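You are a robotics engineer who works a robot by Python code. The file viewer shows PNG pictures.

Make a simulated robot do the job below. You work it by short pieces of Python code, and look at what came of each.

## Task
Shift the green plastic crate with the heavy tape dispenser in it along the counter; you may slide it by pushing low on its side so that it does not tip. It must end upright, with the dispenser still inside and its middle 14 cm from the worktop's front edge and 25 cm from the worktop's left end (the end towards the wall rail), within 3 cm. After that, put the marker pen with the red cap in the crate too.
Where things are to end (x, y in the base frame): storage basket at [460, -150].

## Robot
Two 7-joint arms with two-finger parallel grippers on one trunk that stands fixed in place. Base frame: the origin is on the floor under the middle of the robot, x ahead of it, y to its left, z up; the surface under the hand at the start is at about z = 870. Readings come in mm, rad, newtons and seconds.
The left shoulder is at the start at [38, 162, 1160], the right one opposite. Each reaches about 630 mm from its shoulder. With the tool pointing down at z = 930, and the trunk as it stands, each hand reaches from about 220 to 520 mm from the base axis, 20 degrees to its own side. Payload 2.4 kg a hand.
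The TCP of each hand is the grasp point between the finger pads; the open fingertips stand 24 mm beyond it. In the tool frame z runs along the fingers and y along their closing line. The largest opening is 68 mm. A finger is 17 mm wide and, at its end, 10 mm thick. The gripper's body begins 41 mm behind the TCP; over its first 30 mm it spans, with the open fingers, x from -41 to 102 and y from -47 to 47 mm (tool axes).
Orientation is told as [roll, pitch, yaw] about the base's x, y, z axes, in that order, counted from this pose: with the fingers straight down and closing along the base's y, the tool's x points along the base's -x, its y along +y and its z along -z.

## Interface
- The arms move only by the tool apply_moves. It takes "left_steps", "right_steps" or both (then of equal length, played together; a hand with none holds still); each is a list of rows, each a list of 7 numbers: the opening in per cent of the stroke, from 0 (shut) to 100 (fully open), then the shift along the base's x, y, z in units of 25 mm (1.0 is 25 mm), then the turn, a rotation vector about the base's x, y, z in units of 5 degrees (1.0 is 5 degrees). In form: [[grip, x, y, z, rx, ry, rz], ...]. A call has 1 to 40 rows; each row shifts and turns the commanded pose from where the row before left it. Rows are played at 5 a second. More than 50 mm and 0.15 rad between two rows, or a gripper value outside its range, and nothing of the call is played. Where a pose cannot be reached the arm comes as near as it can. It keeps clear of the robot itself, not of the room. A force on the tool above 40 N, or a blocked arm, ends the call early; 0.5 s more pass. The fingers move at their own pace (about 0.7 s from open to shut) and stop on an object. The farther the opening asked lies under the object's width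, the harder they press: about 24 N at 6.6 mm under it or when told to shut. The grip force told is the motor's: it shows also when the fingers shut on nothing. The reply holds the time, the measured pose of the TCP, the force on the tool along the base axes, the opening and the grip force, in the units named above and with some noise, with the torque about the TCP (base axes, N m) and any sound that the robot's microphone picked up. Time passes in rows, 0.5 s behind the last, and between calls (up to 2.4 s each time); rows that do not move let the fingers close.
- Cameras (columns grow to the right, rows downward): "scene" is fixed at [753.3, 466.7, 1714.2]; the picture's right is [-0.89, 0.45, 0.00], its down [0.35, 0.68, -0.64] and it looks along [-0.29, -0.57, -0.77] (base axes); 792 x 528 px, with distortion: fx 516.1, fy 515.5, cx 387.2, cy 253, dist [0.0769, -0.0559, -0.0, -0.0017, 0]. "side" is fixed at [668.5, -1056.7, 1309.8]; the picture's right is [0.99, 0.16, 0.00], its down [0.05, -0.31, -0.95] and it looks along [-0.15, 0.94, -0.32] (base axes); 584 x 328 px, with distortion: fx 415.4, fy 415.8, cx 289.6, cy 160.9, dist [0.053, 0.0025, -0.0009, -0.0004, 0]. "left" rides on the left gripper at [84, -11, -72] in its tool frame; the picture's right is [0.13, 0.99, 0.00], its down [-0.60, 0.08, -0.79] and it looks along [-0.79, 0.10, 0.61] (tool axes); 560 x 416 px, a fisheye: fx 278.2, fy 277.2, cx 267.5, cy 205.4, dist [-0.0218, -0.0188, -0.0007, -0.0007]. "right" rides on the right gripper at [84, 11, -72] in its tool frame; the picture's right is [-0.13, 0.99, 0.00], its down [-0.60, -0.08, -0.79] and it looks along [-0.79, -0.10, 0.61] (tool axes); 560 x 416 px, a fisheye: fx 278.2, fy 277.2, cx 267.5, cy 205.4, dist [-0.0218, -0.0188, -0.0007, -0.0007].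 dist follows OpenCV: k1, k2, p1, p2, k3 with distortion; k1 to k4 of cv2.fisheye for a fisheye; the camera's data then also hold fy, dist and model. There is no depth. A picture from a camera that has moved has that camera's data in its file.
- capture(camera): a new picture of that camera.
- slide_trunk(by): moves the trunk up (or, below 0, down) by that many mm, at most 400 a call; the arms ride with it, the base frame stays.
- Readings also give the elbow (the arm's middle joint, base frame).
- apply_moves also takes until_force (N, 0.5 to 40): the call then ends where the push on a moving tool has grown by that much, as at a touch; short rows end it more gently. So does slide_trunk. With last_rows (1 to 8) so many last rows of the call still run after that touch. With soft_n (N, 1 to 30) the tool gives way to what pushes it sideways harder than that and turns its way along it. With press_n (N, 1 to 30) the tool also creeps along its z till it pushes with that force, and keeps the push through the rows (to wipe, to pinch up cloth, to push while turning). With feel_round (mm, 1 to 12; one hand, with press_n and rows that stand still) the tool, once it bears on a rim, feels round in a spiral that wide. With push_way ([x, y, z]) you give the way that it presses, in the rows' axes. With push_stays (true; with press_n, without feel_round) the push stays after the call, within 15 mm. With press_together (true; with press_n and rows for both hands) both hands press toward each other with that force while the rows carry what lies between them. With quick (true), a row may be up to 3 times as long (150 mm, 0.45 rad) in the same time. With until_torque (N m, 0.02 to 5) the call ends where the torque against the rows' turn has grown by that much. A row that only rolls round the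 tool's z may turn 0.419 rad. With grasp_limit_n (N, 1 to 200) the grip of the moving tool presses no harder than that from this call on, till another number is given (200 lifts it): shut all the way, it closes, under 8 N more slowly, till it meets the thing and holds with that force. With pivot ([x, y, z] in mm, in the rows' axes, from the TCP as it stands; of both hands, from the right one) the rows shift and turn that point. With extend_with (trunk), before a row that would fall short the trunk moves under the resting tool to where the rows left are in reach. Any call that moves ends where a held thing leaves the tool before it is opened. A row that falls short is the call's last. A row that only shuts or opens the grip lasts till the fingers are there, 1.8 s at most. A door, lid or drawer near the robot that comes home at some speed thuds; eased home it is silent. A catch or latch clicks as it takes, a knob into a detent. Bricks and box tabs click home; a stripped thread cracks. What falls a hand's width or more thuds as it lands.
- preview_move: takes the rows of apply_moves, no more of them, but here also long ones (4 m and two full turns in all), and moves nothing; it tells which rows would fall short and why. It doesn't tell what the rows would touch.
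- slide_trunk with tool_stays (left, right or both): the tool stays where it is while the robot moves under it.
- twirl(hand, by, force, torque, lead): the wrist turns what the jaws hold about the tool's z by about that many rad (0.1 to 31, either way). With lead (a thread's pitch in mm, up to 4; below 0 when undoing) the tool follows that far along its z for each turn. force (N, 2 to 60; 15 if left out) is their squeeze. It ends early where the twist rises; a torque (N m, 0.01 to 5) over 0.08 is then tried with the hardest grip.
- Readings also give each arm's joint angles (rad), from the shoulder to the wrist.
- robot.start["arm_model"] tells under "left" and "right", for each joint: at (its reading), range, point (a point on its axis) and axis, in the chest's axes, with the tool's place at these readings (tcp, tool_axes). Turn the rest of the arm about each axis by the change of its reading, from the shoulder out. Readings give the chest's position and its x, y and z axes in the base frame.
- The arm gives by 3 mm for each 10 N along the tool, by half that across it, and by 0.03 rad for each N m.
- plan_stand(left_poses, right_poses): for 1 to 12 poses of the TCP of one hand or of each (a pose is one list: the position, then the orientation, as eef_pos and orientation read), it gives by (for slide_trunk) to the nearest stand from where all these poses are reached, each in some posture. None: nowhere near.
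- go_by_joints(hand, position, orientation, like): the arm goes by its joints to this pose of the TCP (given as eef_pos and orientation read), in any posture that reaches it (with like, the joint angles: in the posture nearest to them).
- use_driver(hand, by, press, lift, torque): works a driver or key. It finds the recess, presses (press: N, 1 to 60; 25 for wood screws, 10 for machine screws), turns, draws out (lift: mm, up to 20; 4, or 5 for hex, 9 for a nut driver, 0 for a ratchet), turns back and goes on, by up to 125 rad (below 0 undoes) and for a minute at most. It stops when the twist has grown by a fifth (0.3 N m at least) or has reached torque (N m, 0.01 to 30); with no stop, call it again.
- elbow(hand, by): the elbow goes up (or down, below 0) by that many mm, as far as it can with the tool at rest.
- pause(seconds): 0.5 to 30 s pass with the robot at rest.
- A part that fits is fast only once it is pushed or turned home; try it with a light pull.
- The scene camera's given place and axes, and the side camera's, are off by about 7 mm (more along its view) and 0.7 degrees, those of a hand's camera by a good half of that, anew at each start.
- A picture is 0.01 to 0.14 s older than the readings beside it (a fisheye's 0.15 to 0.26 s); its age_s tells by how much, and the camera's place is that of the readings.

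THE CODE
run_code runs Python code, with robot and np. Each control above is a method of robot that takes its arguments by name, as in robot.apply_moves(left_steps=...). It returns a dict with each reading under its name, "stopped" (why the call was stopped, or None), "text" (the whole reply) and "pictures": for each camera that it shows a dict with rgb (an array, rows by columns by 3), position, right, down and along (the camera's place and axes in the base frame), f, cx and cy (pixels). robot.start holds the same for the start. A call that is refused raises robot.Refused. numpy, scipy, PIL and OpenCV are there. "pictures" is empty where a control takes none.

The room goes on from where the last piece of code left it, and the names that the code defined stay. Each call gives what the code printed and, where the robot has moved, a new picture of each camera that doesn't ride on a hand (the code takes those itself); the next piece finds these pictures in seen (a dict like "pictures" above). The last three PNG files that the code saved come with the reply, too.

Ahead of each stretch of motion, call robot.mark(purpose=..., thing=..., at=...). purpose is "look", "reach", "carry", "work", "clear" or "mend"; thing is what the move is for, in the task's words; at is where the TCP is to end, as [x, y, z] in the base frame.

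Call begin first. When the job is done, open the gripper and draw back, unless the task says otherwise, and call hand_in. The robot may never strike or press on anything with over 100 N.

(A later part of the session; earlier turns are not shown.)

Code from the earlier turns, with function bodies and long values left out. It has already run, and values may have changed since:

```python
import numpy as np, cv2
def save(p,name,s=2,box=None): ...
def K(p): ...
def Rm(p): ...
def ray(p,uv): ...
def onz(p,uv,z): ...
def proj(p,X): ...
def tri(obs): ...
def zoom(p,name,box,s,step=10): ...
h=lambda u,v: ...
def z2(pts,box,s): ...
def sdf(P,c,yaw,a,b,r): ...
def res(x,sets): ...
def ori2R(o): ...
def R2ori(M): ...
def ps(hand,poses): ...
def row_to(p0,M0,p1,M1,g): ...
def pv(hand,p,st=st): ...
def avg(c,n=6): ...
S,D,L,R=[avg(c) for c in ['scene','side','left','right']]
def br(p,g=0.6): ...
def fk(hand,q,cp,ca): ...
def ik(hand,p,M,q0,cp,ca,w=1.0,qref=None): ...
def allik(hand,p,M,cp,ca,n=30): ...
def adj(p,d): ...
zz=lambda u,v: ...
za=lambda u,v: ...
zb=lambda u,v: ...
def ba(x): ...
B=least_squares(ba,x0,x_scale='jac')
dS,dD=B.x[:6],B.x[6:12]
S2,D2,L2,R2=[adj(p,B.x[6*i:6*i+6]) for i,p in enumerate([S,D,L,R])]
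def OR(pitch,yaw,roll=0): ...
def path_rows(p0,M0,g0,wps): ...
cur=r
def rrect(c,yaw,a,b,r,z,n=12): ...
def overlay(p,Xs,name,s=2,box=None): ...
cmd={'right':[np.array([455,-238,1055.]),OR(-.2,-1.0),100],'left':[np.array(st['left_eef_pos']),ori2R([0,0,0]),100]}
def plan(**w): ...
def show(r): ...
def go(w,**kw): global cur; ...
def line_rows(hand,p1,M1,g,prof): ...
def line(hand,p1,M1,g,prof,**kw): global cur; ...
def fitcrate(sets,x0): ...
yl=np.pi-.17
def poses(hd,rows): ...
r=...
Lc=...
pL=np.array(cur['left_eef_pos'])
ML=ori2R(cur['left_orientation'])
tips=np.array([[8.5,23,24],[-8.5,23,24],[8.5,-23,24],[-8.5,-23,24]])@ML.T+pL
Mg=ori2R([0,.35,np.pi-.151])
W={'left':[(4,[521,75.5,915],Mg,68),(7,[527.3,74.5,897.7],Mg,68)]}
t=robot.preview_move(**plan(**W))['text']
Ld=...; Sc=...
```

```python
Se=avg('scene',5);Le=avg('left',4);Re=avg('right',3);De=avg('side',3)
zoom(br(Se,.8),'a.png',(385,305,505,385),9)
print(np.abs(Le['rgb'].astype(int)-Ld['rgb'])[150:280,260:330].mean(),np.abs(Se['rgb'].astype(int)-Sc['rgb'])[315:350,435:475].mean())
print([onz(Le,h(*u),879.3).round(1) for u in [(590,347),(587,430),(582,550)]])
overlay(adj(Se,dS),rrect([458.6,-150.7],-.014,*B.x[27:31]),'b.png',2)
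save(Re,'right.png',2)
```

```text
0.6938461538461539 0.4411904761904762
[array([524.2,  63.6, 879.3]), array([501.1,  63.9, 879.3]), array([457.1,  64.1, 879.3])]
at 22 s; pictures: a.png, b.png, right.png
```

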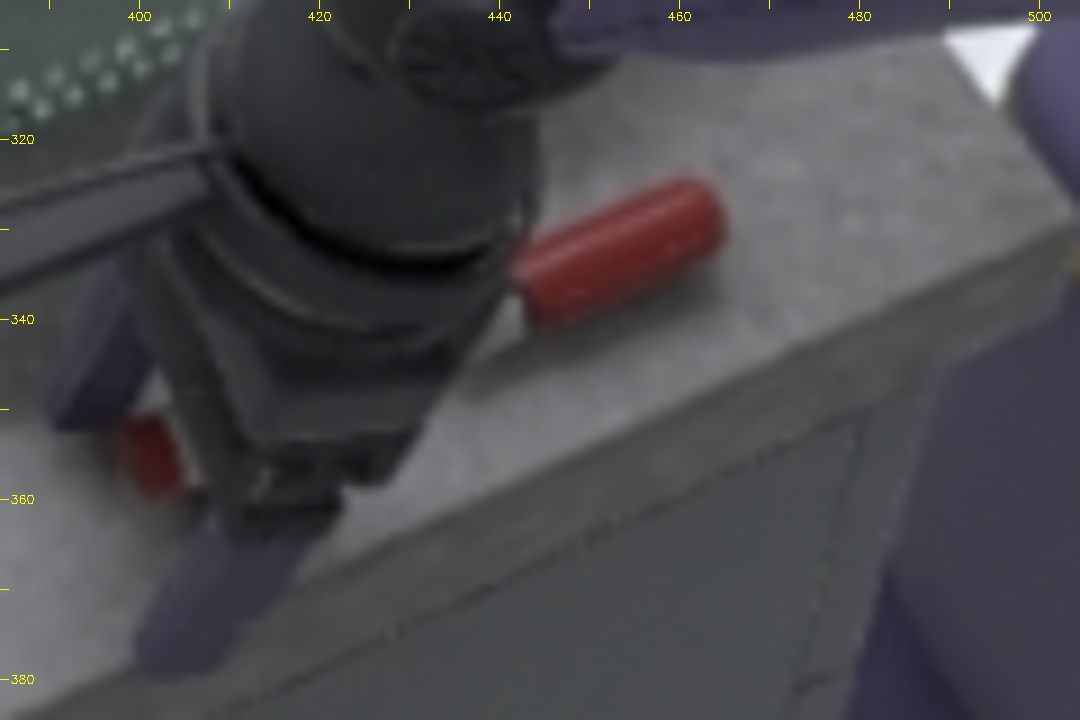

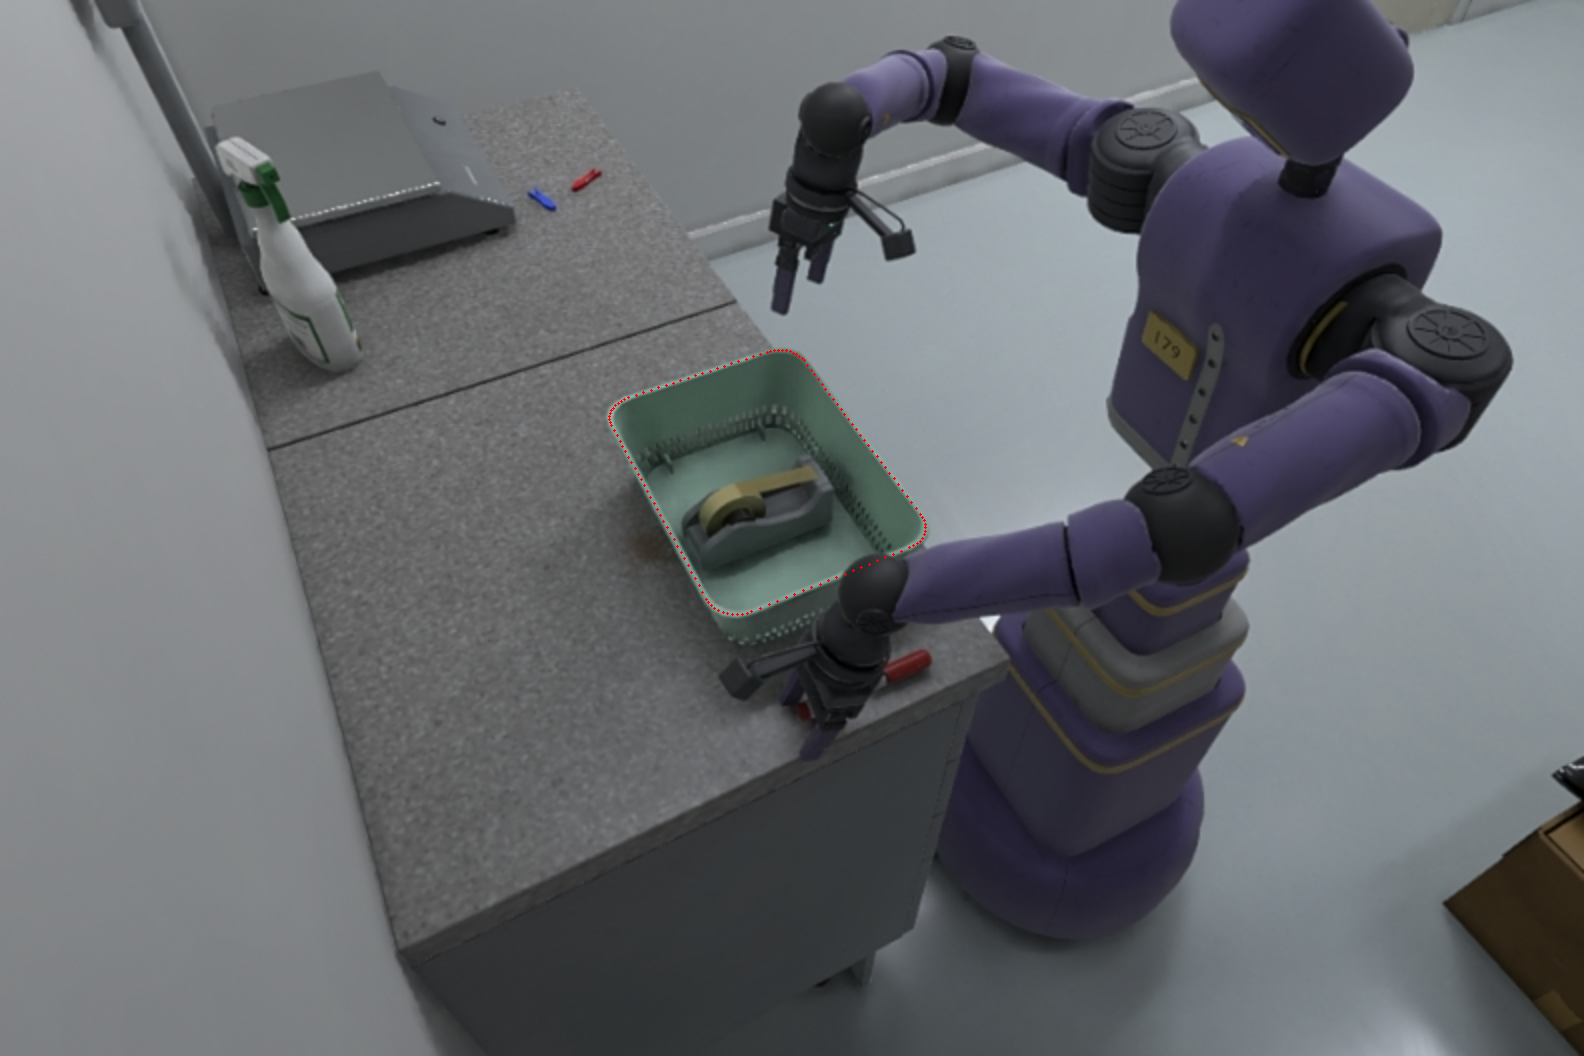

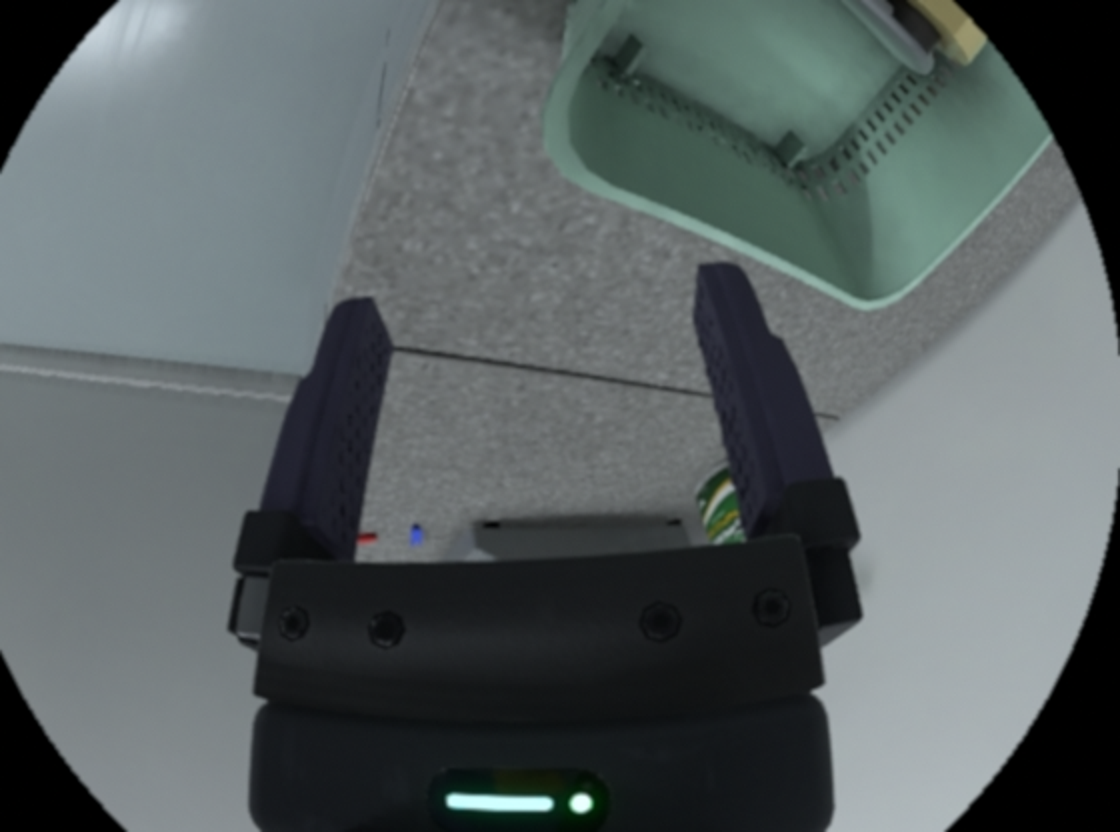

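```python
print('cap',onz(S2,(464,327.7),880),'tail',onz(S2,(399.5,355.7),879))
Mg=ori2R([0,.35,np.pi-.005])
W={'left':[(2,[522,64,903],ori2R([0,.35,np.pi-.07]),68),(5,[478,61.6,903],Mg,68),(8,[450.8,61.6,897.9],Mg,68)]}
t=robot.preview_move(**plan(**W))['text'];print(t)
if t.startswith('every'):
    robot.mark(purpose='mend',thing='marker pen with the red cap',at=[449,64,897])
    go(W)
    Ld=avg('left',4);save(Ld,'left.png',2)
    print(Ld['position']-ori2R(cur['left_orientation'])@[84,-11,-72])
```

```text
cap [390.98067716  67.230369   880.        ] tail [526.17474065  63.87976192 879.        ]
every row is in reach
stopped: None t 25.0
left [449.2, 63.6, 897.9] [-0.003, 0.351, 3.136] [-0.2, 0.1, -0.7] [-0.05, 0.0, -0.01] 46.1 0.0 [1.754, 0.326, -2.183, 1.473, -1.794, 0.874, 1.299] [274.0, 218.7, 1171.1]
right [334.7, -300.9, 1051.4] [0.169, -0.109, -1.004] [-1.2, 0.8, -0.3] [0.01, -0.01, 0.0] 68.0 0.0 [1.442, 1.4, -1.108, 1.979, -1.609, 1.653, -1.583] [104.1, -393.1, 1157.4]
left joints allow a turn about the tool's z of [4.189, -1.745]
[448.92957045  64.31884013 897.47689473]
at 25 s; pictures: scene, side, left.png
```

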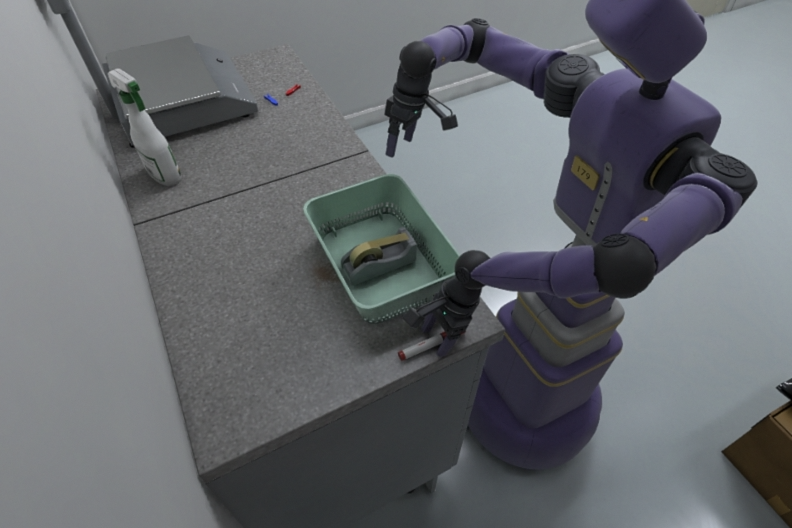

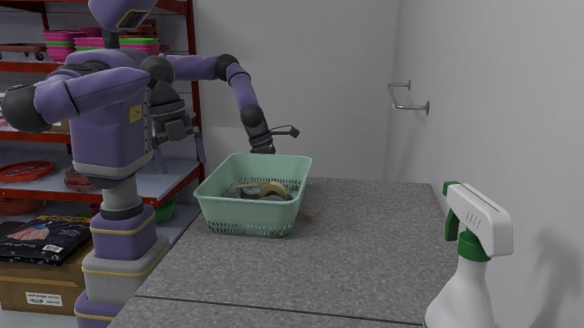

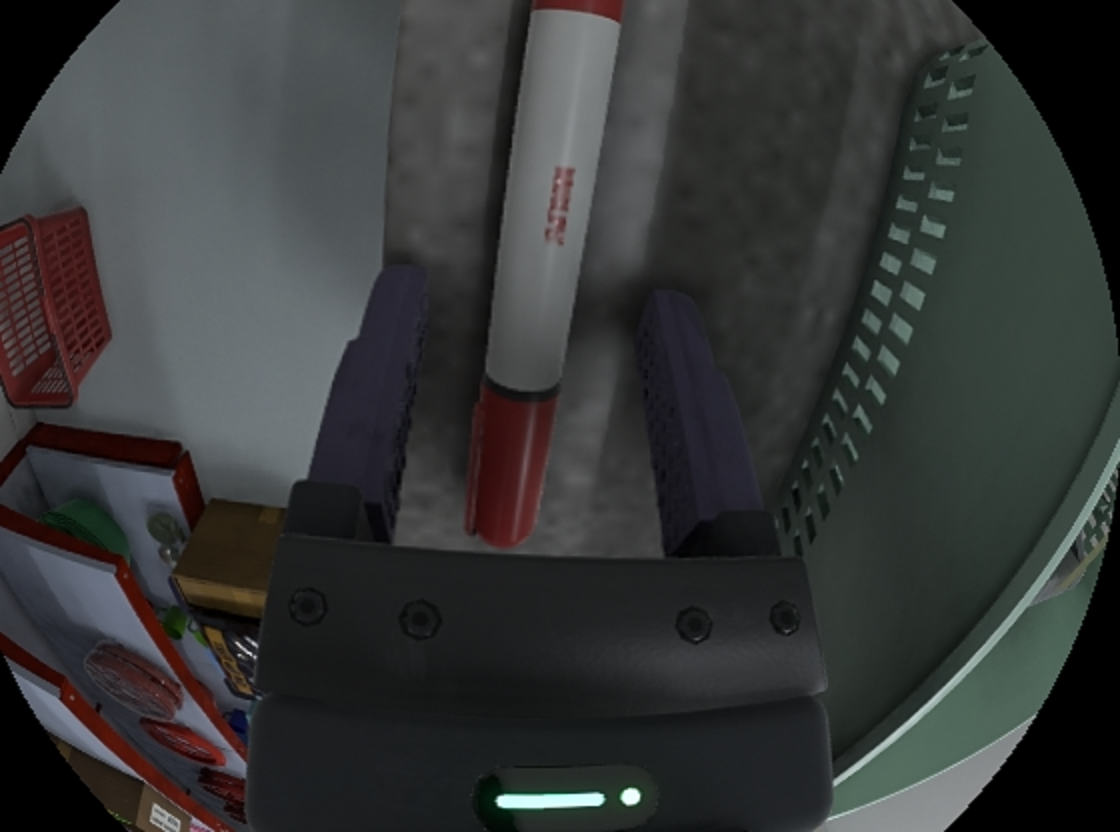

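```python
robot.mark(purpose='reach',thing='marker pen with the red cap',at=[449,64,897])
r=robot.apply_moves(left_steps=[[0,0,0,0,0,0,0]]);show(r);cmd['left'][2]=0
if 13<r['left_gripper_width']<22:
    W={'left':[(2,[450.8,61.6,925],Mg,0),(5,[450,52,1005],Mg,0),(7,[451,5,1020],Mg,0),(9,[452,-52,1016],Mg,0),(12,[453.5,-72,985],Mg,0)]}
    t=robot.preview_move(**plan(left=W['left']+[(17,[453.5,-72,899],Mg,0)]))['text'];print(t)
    if t.startswith('every'):
        robot.mark(purpose='carry',thing='marker pen with the red cap',at=[452,-70,901])
        go(W)
        Ld=avg('left',4);save(Ld,'left.png',2)
        print(Ld['position']-ori2R(cur['left_orientation'])@[84,-11,-72])
```

```text
stopped: None t 25.8
left [449.8, 63.2, 898.3] [-0.005, 0.348, 3.136] [1.1, 0.4, 2.4] [-0.02, -0.03, -0.04] 15.5 24.1 [1.752, 0.323, -2.182, 1.468, -1.789, 0.878, 1.295] [270.9, 219.6, 1167.8]
right [334.7, -301.0, 1051.4] [0.169, -0.109, -1.004] [-0.2, -0.1, 0.1] [-0.01, 0.0, 0.01] 68.0 0.1 [1.442, 1.4, -1.108, 1.979, -1.609, 1.653, -1.583] [104.1, -393.1, 1157.4]
left_mean force [0.34, 0.23, 0.21]
right_mean force [-0.06, -0.18, 0.01]
left joints allow a turn about the tool's z of [4.189, -1.745]
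every row is in reach
stopped: None t 28.8
left [451.9, -72.0, 985.0] [-0.005, 0.349, 3.135] [-1.0, -0.8, -0.9] [-0.01, -0.02, -0.02] 15.5 24.2 [1.85, -0.113, -2.0, 1.089, -1.511, 1.138, 1.216] [270.7, 110.0, 1196.3]
right [334.6, -300.9, 1051.5] [0.169, -0.109, -1.004] [-0.3, 0.0, -0.1] [0.02, 0.01, 0.02] 68.0 0.0 [1.442, 1.398, -1.108, 1.983, -1.611, 1.653, -1.578] [104.0, -395.1, 1157.6]
left joints allow a turn about the tool's z of [4.189, -1.745]
[451.03445851 -71.08167685 984.66517735]
at 29 s; pictures: scene, side, left.png
```

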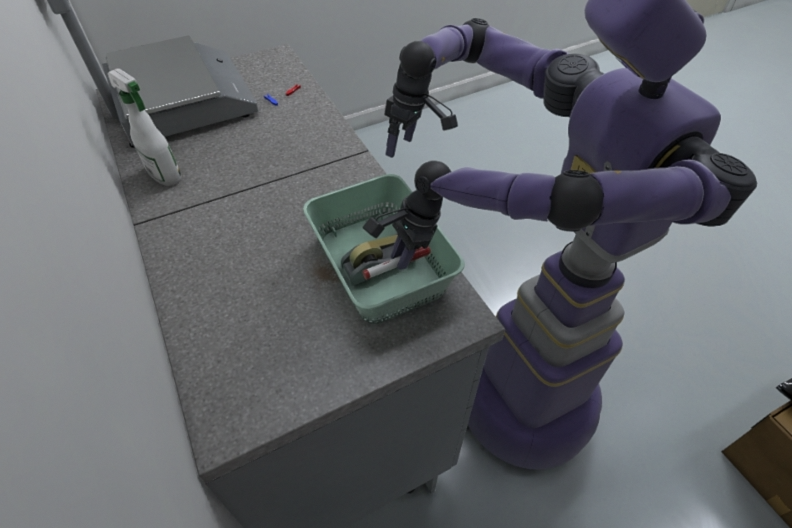

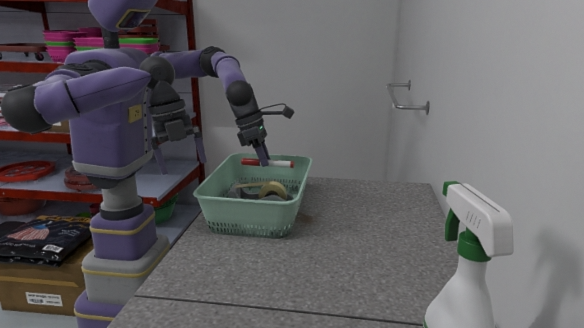

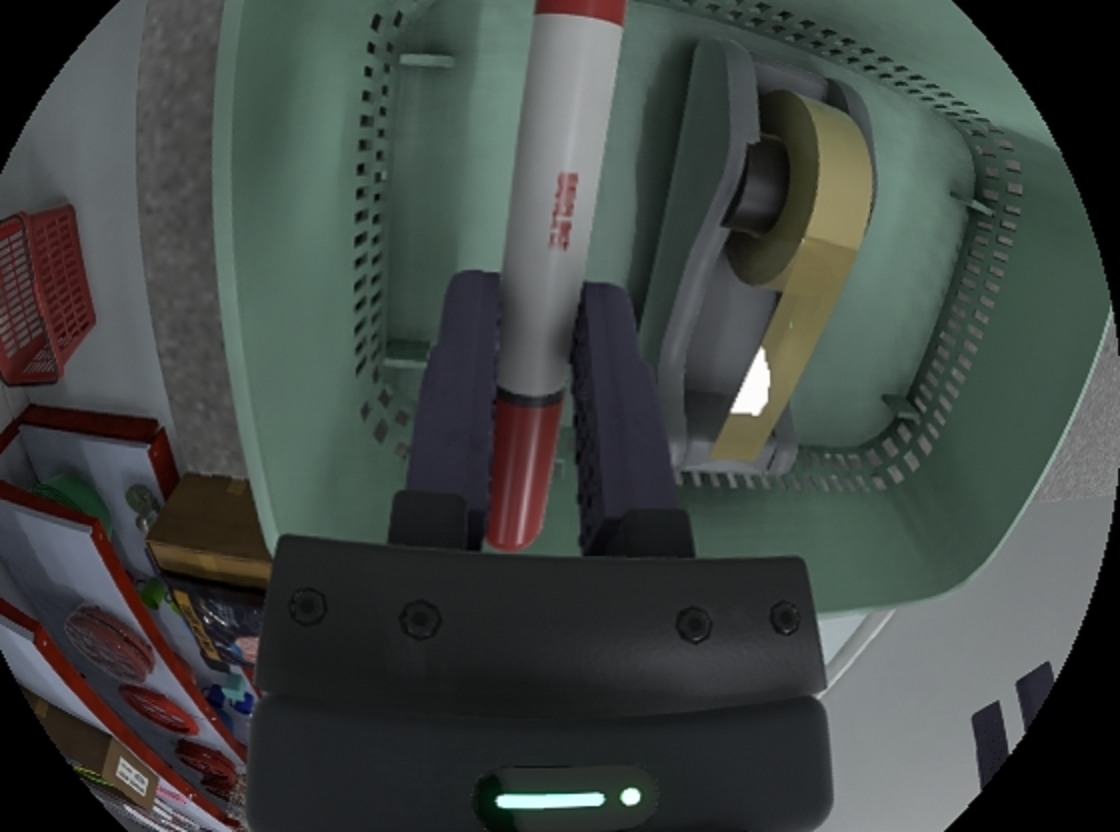

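```python
print('disp foot',[onz(Ld,h(*u),874).round() for u in [(698,50),(670,190),(640,340)]])
print('disp top side',[onz(Ld,h(*u),z).round() for u,z in [((728,150),922),((690,270),912),((660,380),915),((670,460),930)]])
print('floor edge',[onz(Ld,h(*u),874).round() for u in [(400,100),(390,300),(452,62)]])
print('rim inner',[onz(Ld,h(*u),965).round() for u in [(232,100),(240,350),(275,530)]])
print('marker',onz(Ld,h(512,548),967).round(),onz(Ld,h(580,15),967).round())
print('tape end',tri([(Ld,h(732,460)),(S2,z2([(640,428)],(280,150),5)[0])]))
```

```text
disp foot [array([ 536., -125.,  874.]), array([ 478., -124.,  874.]), array([ 414., -124.,  874.])]
disp top side [array([ 501., -125.,  922.]), array([ 458., -124.,  912.]), array([ 417., -122.,  915.]), array([ 394., -128.,  930.])]
floor edge [array([502., -20., 874.]), array([422., -20., 874.]), array([518., -38., 874.])]
rim inner [array([506.,   1., 965.]), array([443.,   2., 965.]), array([380.,   3., 965.])]
marker [384. -73. 967.] [525. -72. 967.]
tape end (array([ 393.4, -153.5,  926.1]), [1.4, 1.4])
at 29 s; pictures: none, as the robot has not moved
```

```python
robot.mark(purpose='carry',thing='marker pen with the red cap',at=[454,-71,901])
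r=line('left',[456,-71.5,912],Mg,0,[12,20,20,14,7])
if r['stopped'] is None and abs(r['left_contact_force'][2])<3:
    r=line('left',[456,-71.5,898],Mg,0,[3,3,2,2,2,2],until_force=2.5)
Ld=avg('left',3);save(Ld,'left.png',2)
```

```text
stopped: None t 30.8
left [453.3, -69.0, 911.7] [-0.005, 0.349, 3.135] [-0.1, -0.4, -0.8] [-0.04, -0.04, 0.04] 15.5 23.8 [1.665, -0.166, -2.087, 0.97, -1.604, 1.014, 1.229] [272.2, 95.9, 1152.6]
right [334.7, -301.0, 1051.4] [0.169, -0.109, -1.004] [-0.3, -0.2, -0.3] [0.03, 0.0, -0.01] 68.0 0.0 [1.442, 1.398, -1.108, 1.983, -1.611, 1.653, -1.578] [104.0, -395.1, 1157.6]
left joints allow a turn about the tool's z of [4.189, -1.745]
stopped: stopped in row 6 (left hand): the force on the tool changed by as much as was asked; the commanded pose now lies on the row's line, as far along as the tool got t 32.7
left [455.1, -68.5, 901.4] [-0.003, 0.349, 3.136] [-0.2, 0.3, 0.4] [0.03, -0.06, 0.02] 15.5 23.9 [1.63, -0.18, -2.1, 0.932, -1.616, 0.997, 1.222] [266.9, 98.8, 1139.8]
right [334.7, -300.9, 1051.4] [0.169, -0.109, -1.004] [-0.5, -0.4, -0.1] [0.02, -0.04, 0.02] 68.0 0.2 [1.442, 1.396, -1.108, 1.983, -1.611, 1.653, -1.58] [104.0, -395.1, 1157.6]
left joints allow a turn about the tool's z of [4.189, -1.745]
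stopped in row 6 (left hand) the force on the tool changed by as much as was asked; the commanded pose now lies on the row's line, as far along as the tool got
at 33 s; pictures: scene, side, left.png
```

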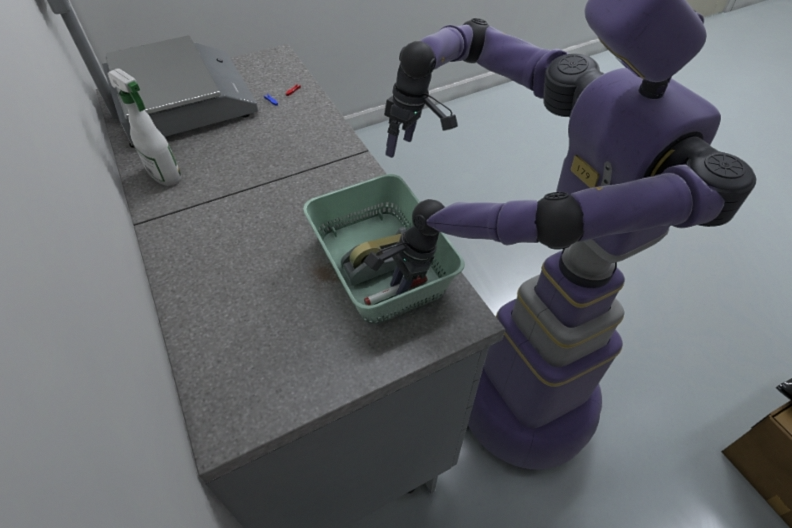

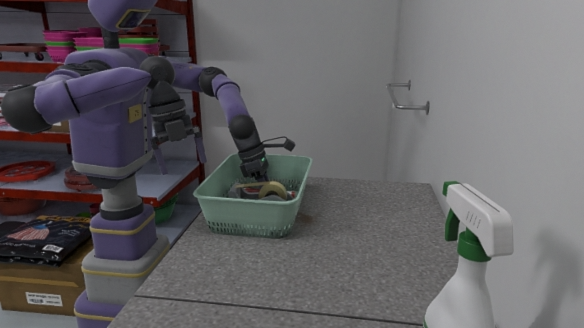

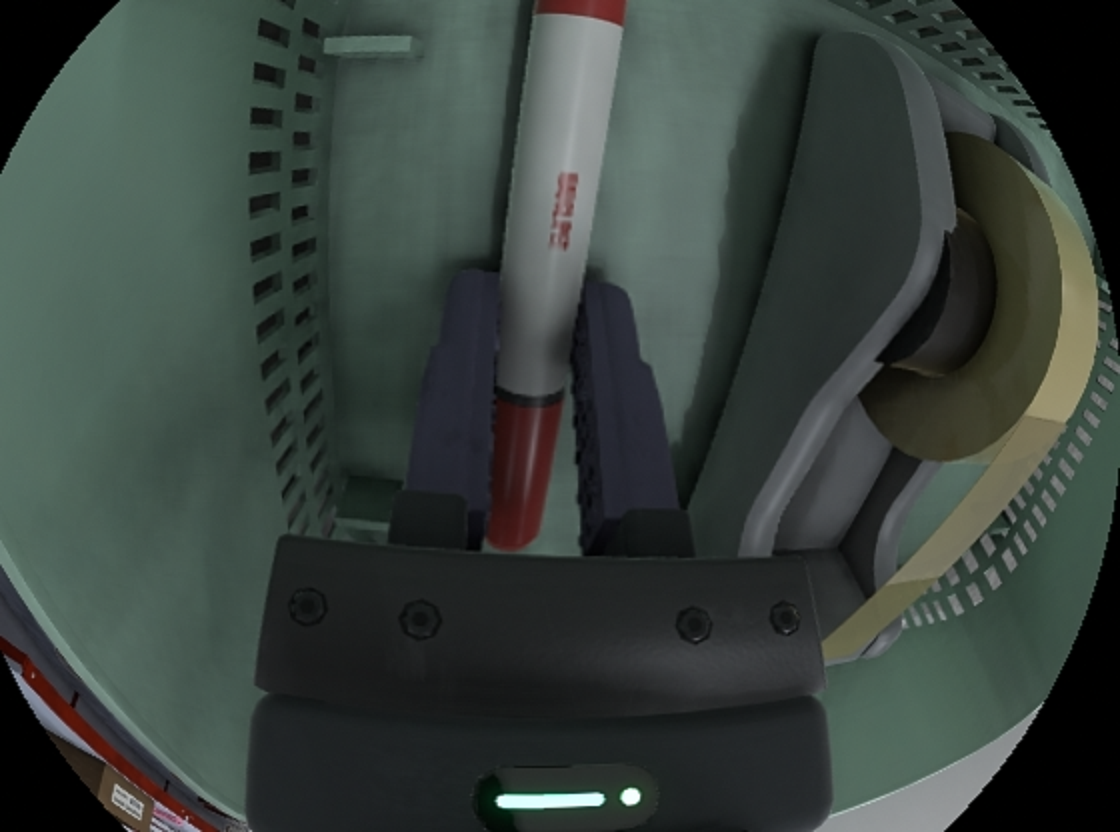

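```python
p=cmd['left'][0].copy();Mc=cmd['left'][1];cmd['left'][2]=55
rows=[[55,0,0,0,0,0,0]]+path_rows(p,Mc,55,[(2,p+[-3,0,30],Mc,55),(5,p+[-18,5,112],Mc,60),(7,p+[-40,50,142],Mc,100),(11,[355,100,1065],Mc,100)])
t=robot.preview_move(left_steps=rows)['text'];print(t)
if t.startswith('every'):
    robot.mark(purpose='clear',thing='marker pen with the red cap',at=[355,100,1065])
    r=robot.apply_moves(left_steps=rows);show(r)
    Sf=avg('scene',4);Df=avg('side',4)
    overlay(adj(Sf,dS),rrect([460,-150],0,*B.x[27:31]),'a.png',5,(280,150,520,360))
    overlay(adj(Df,dD),rrect([460,-150],0,*B.x[27:31]),'b.png',5,(130,60,360,260))
```

```text
every row is in reach
stopped: None t 36.4
left [354.1, 98.8, 1064.8] [0.0, 0.349, 3.135] [0.3, -0.3, -0.3] [-0.03, 0.0, 0.0] 67.9 0.1 [2.264, 0.714, -2.011, 2.136, -1.539, 1.241, 1.368] [204.6, 302.4, 1262.0]
right [334.6, -300.9, 1051.5] [0.169, -0.109, -1.004] [-0.2, 0.1, 0.5] [-0.01, -0.01, 0.0] 68.0 0.1 [1.44, 1.4, -1.11, 1.976, -1.611, 1.649, -1.587] [102.5, -392.6, 1157.5]
left joints allow a turn about the tool's z of [4.363, -1.571]
at 36 s; pictures: scene, side, a.png, b.png
```

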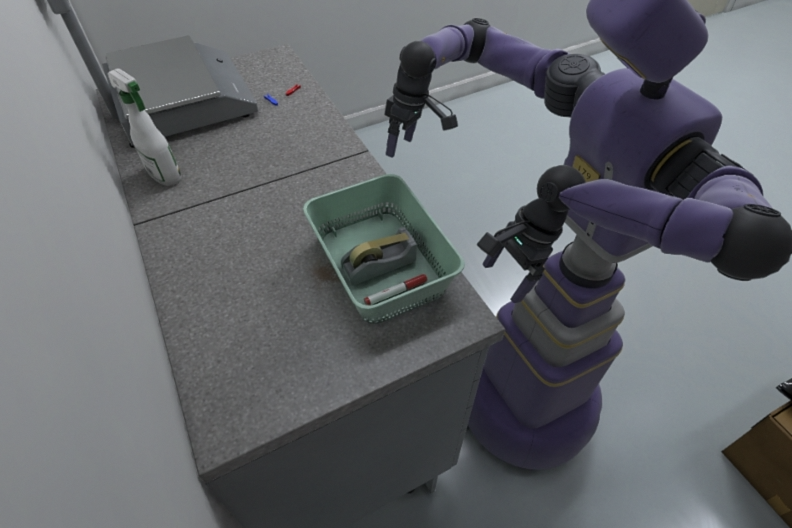

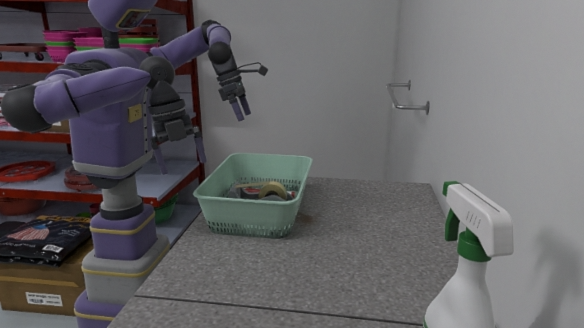

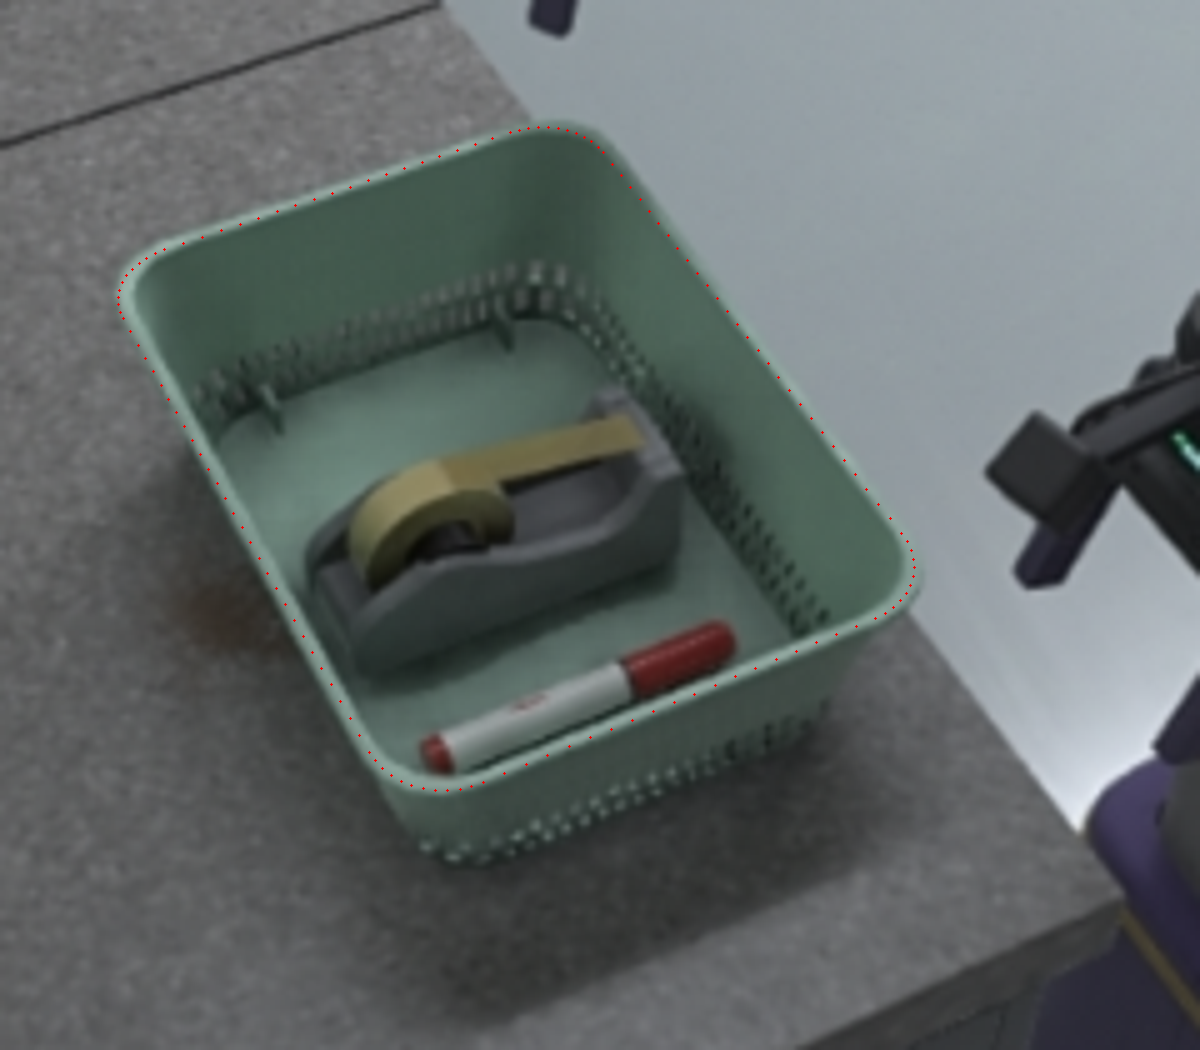

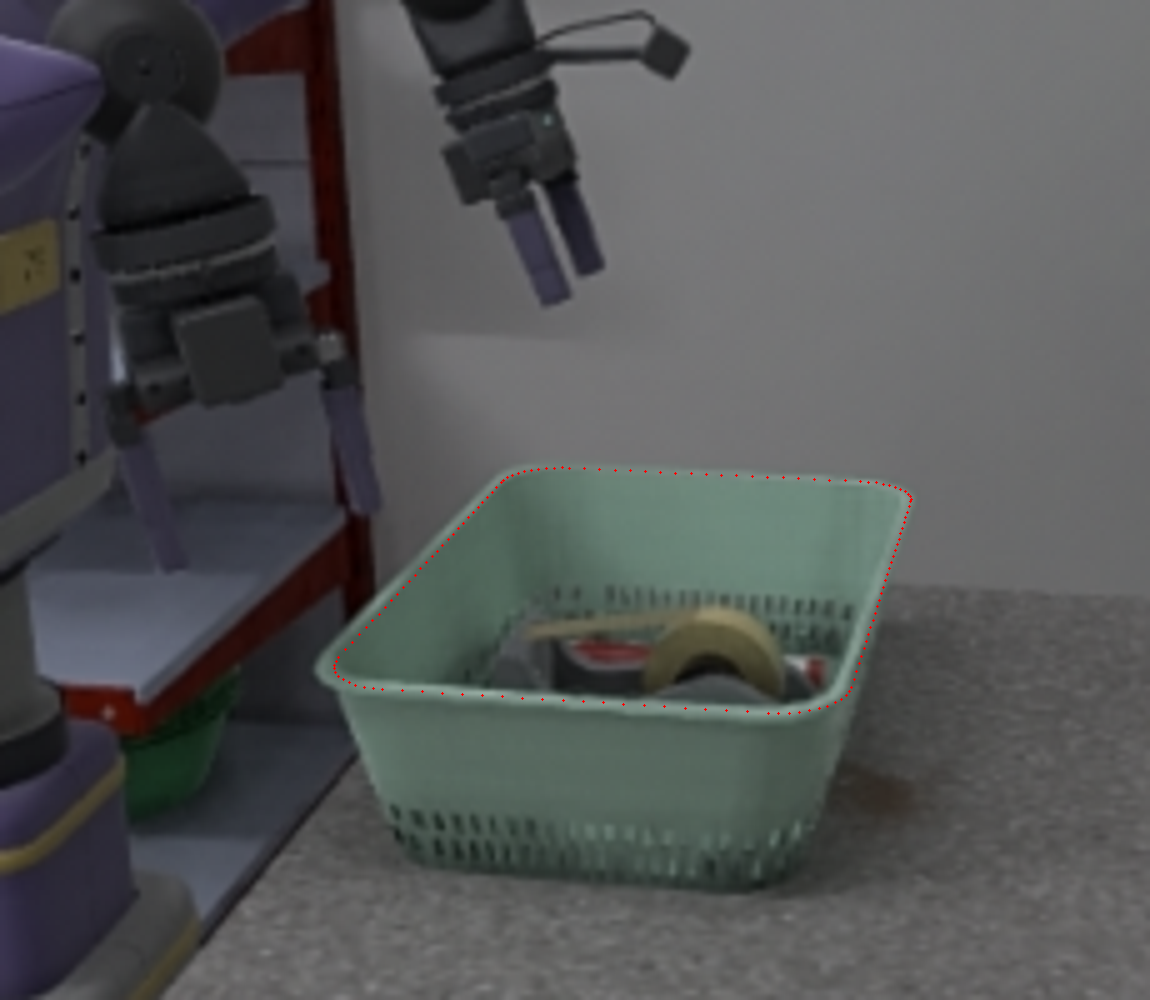

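Request:
hand_in()

```text
Handed in.
```

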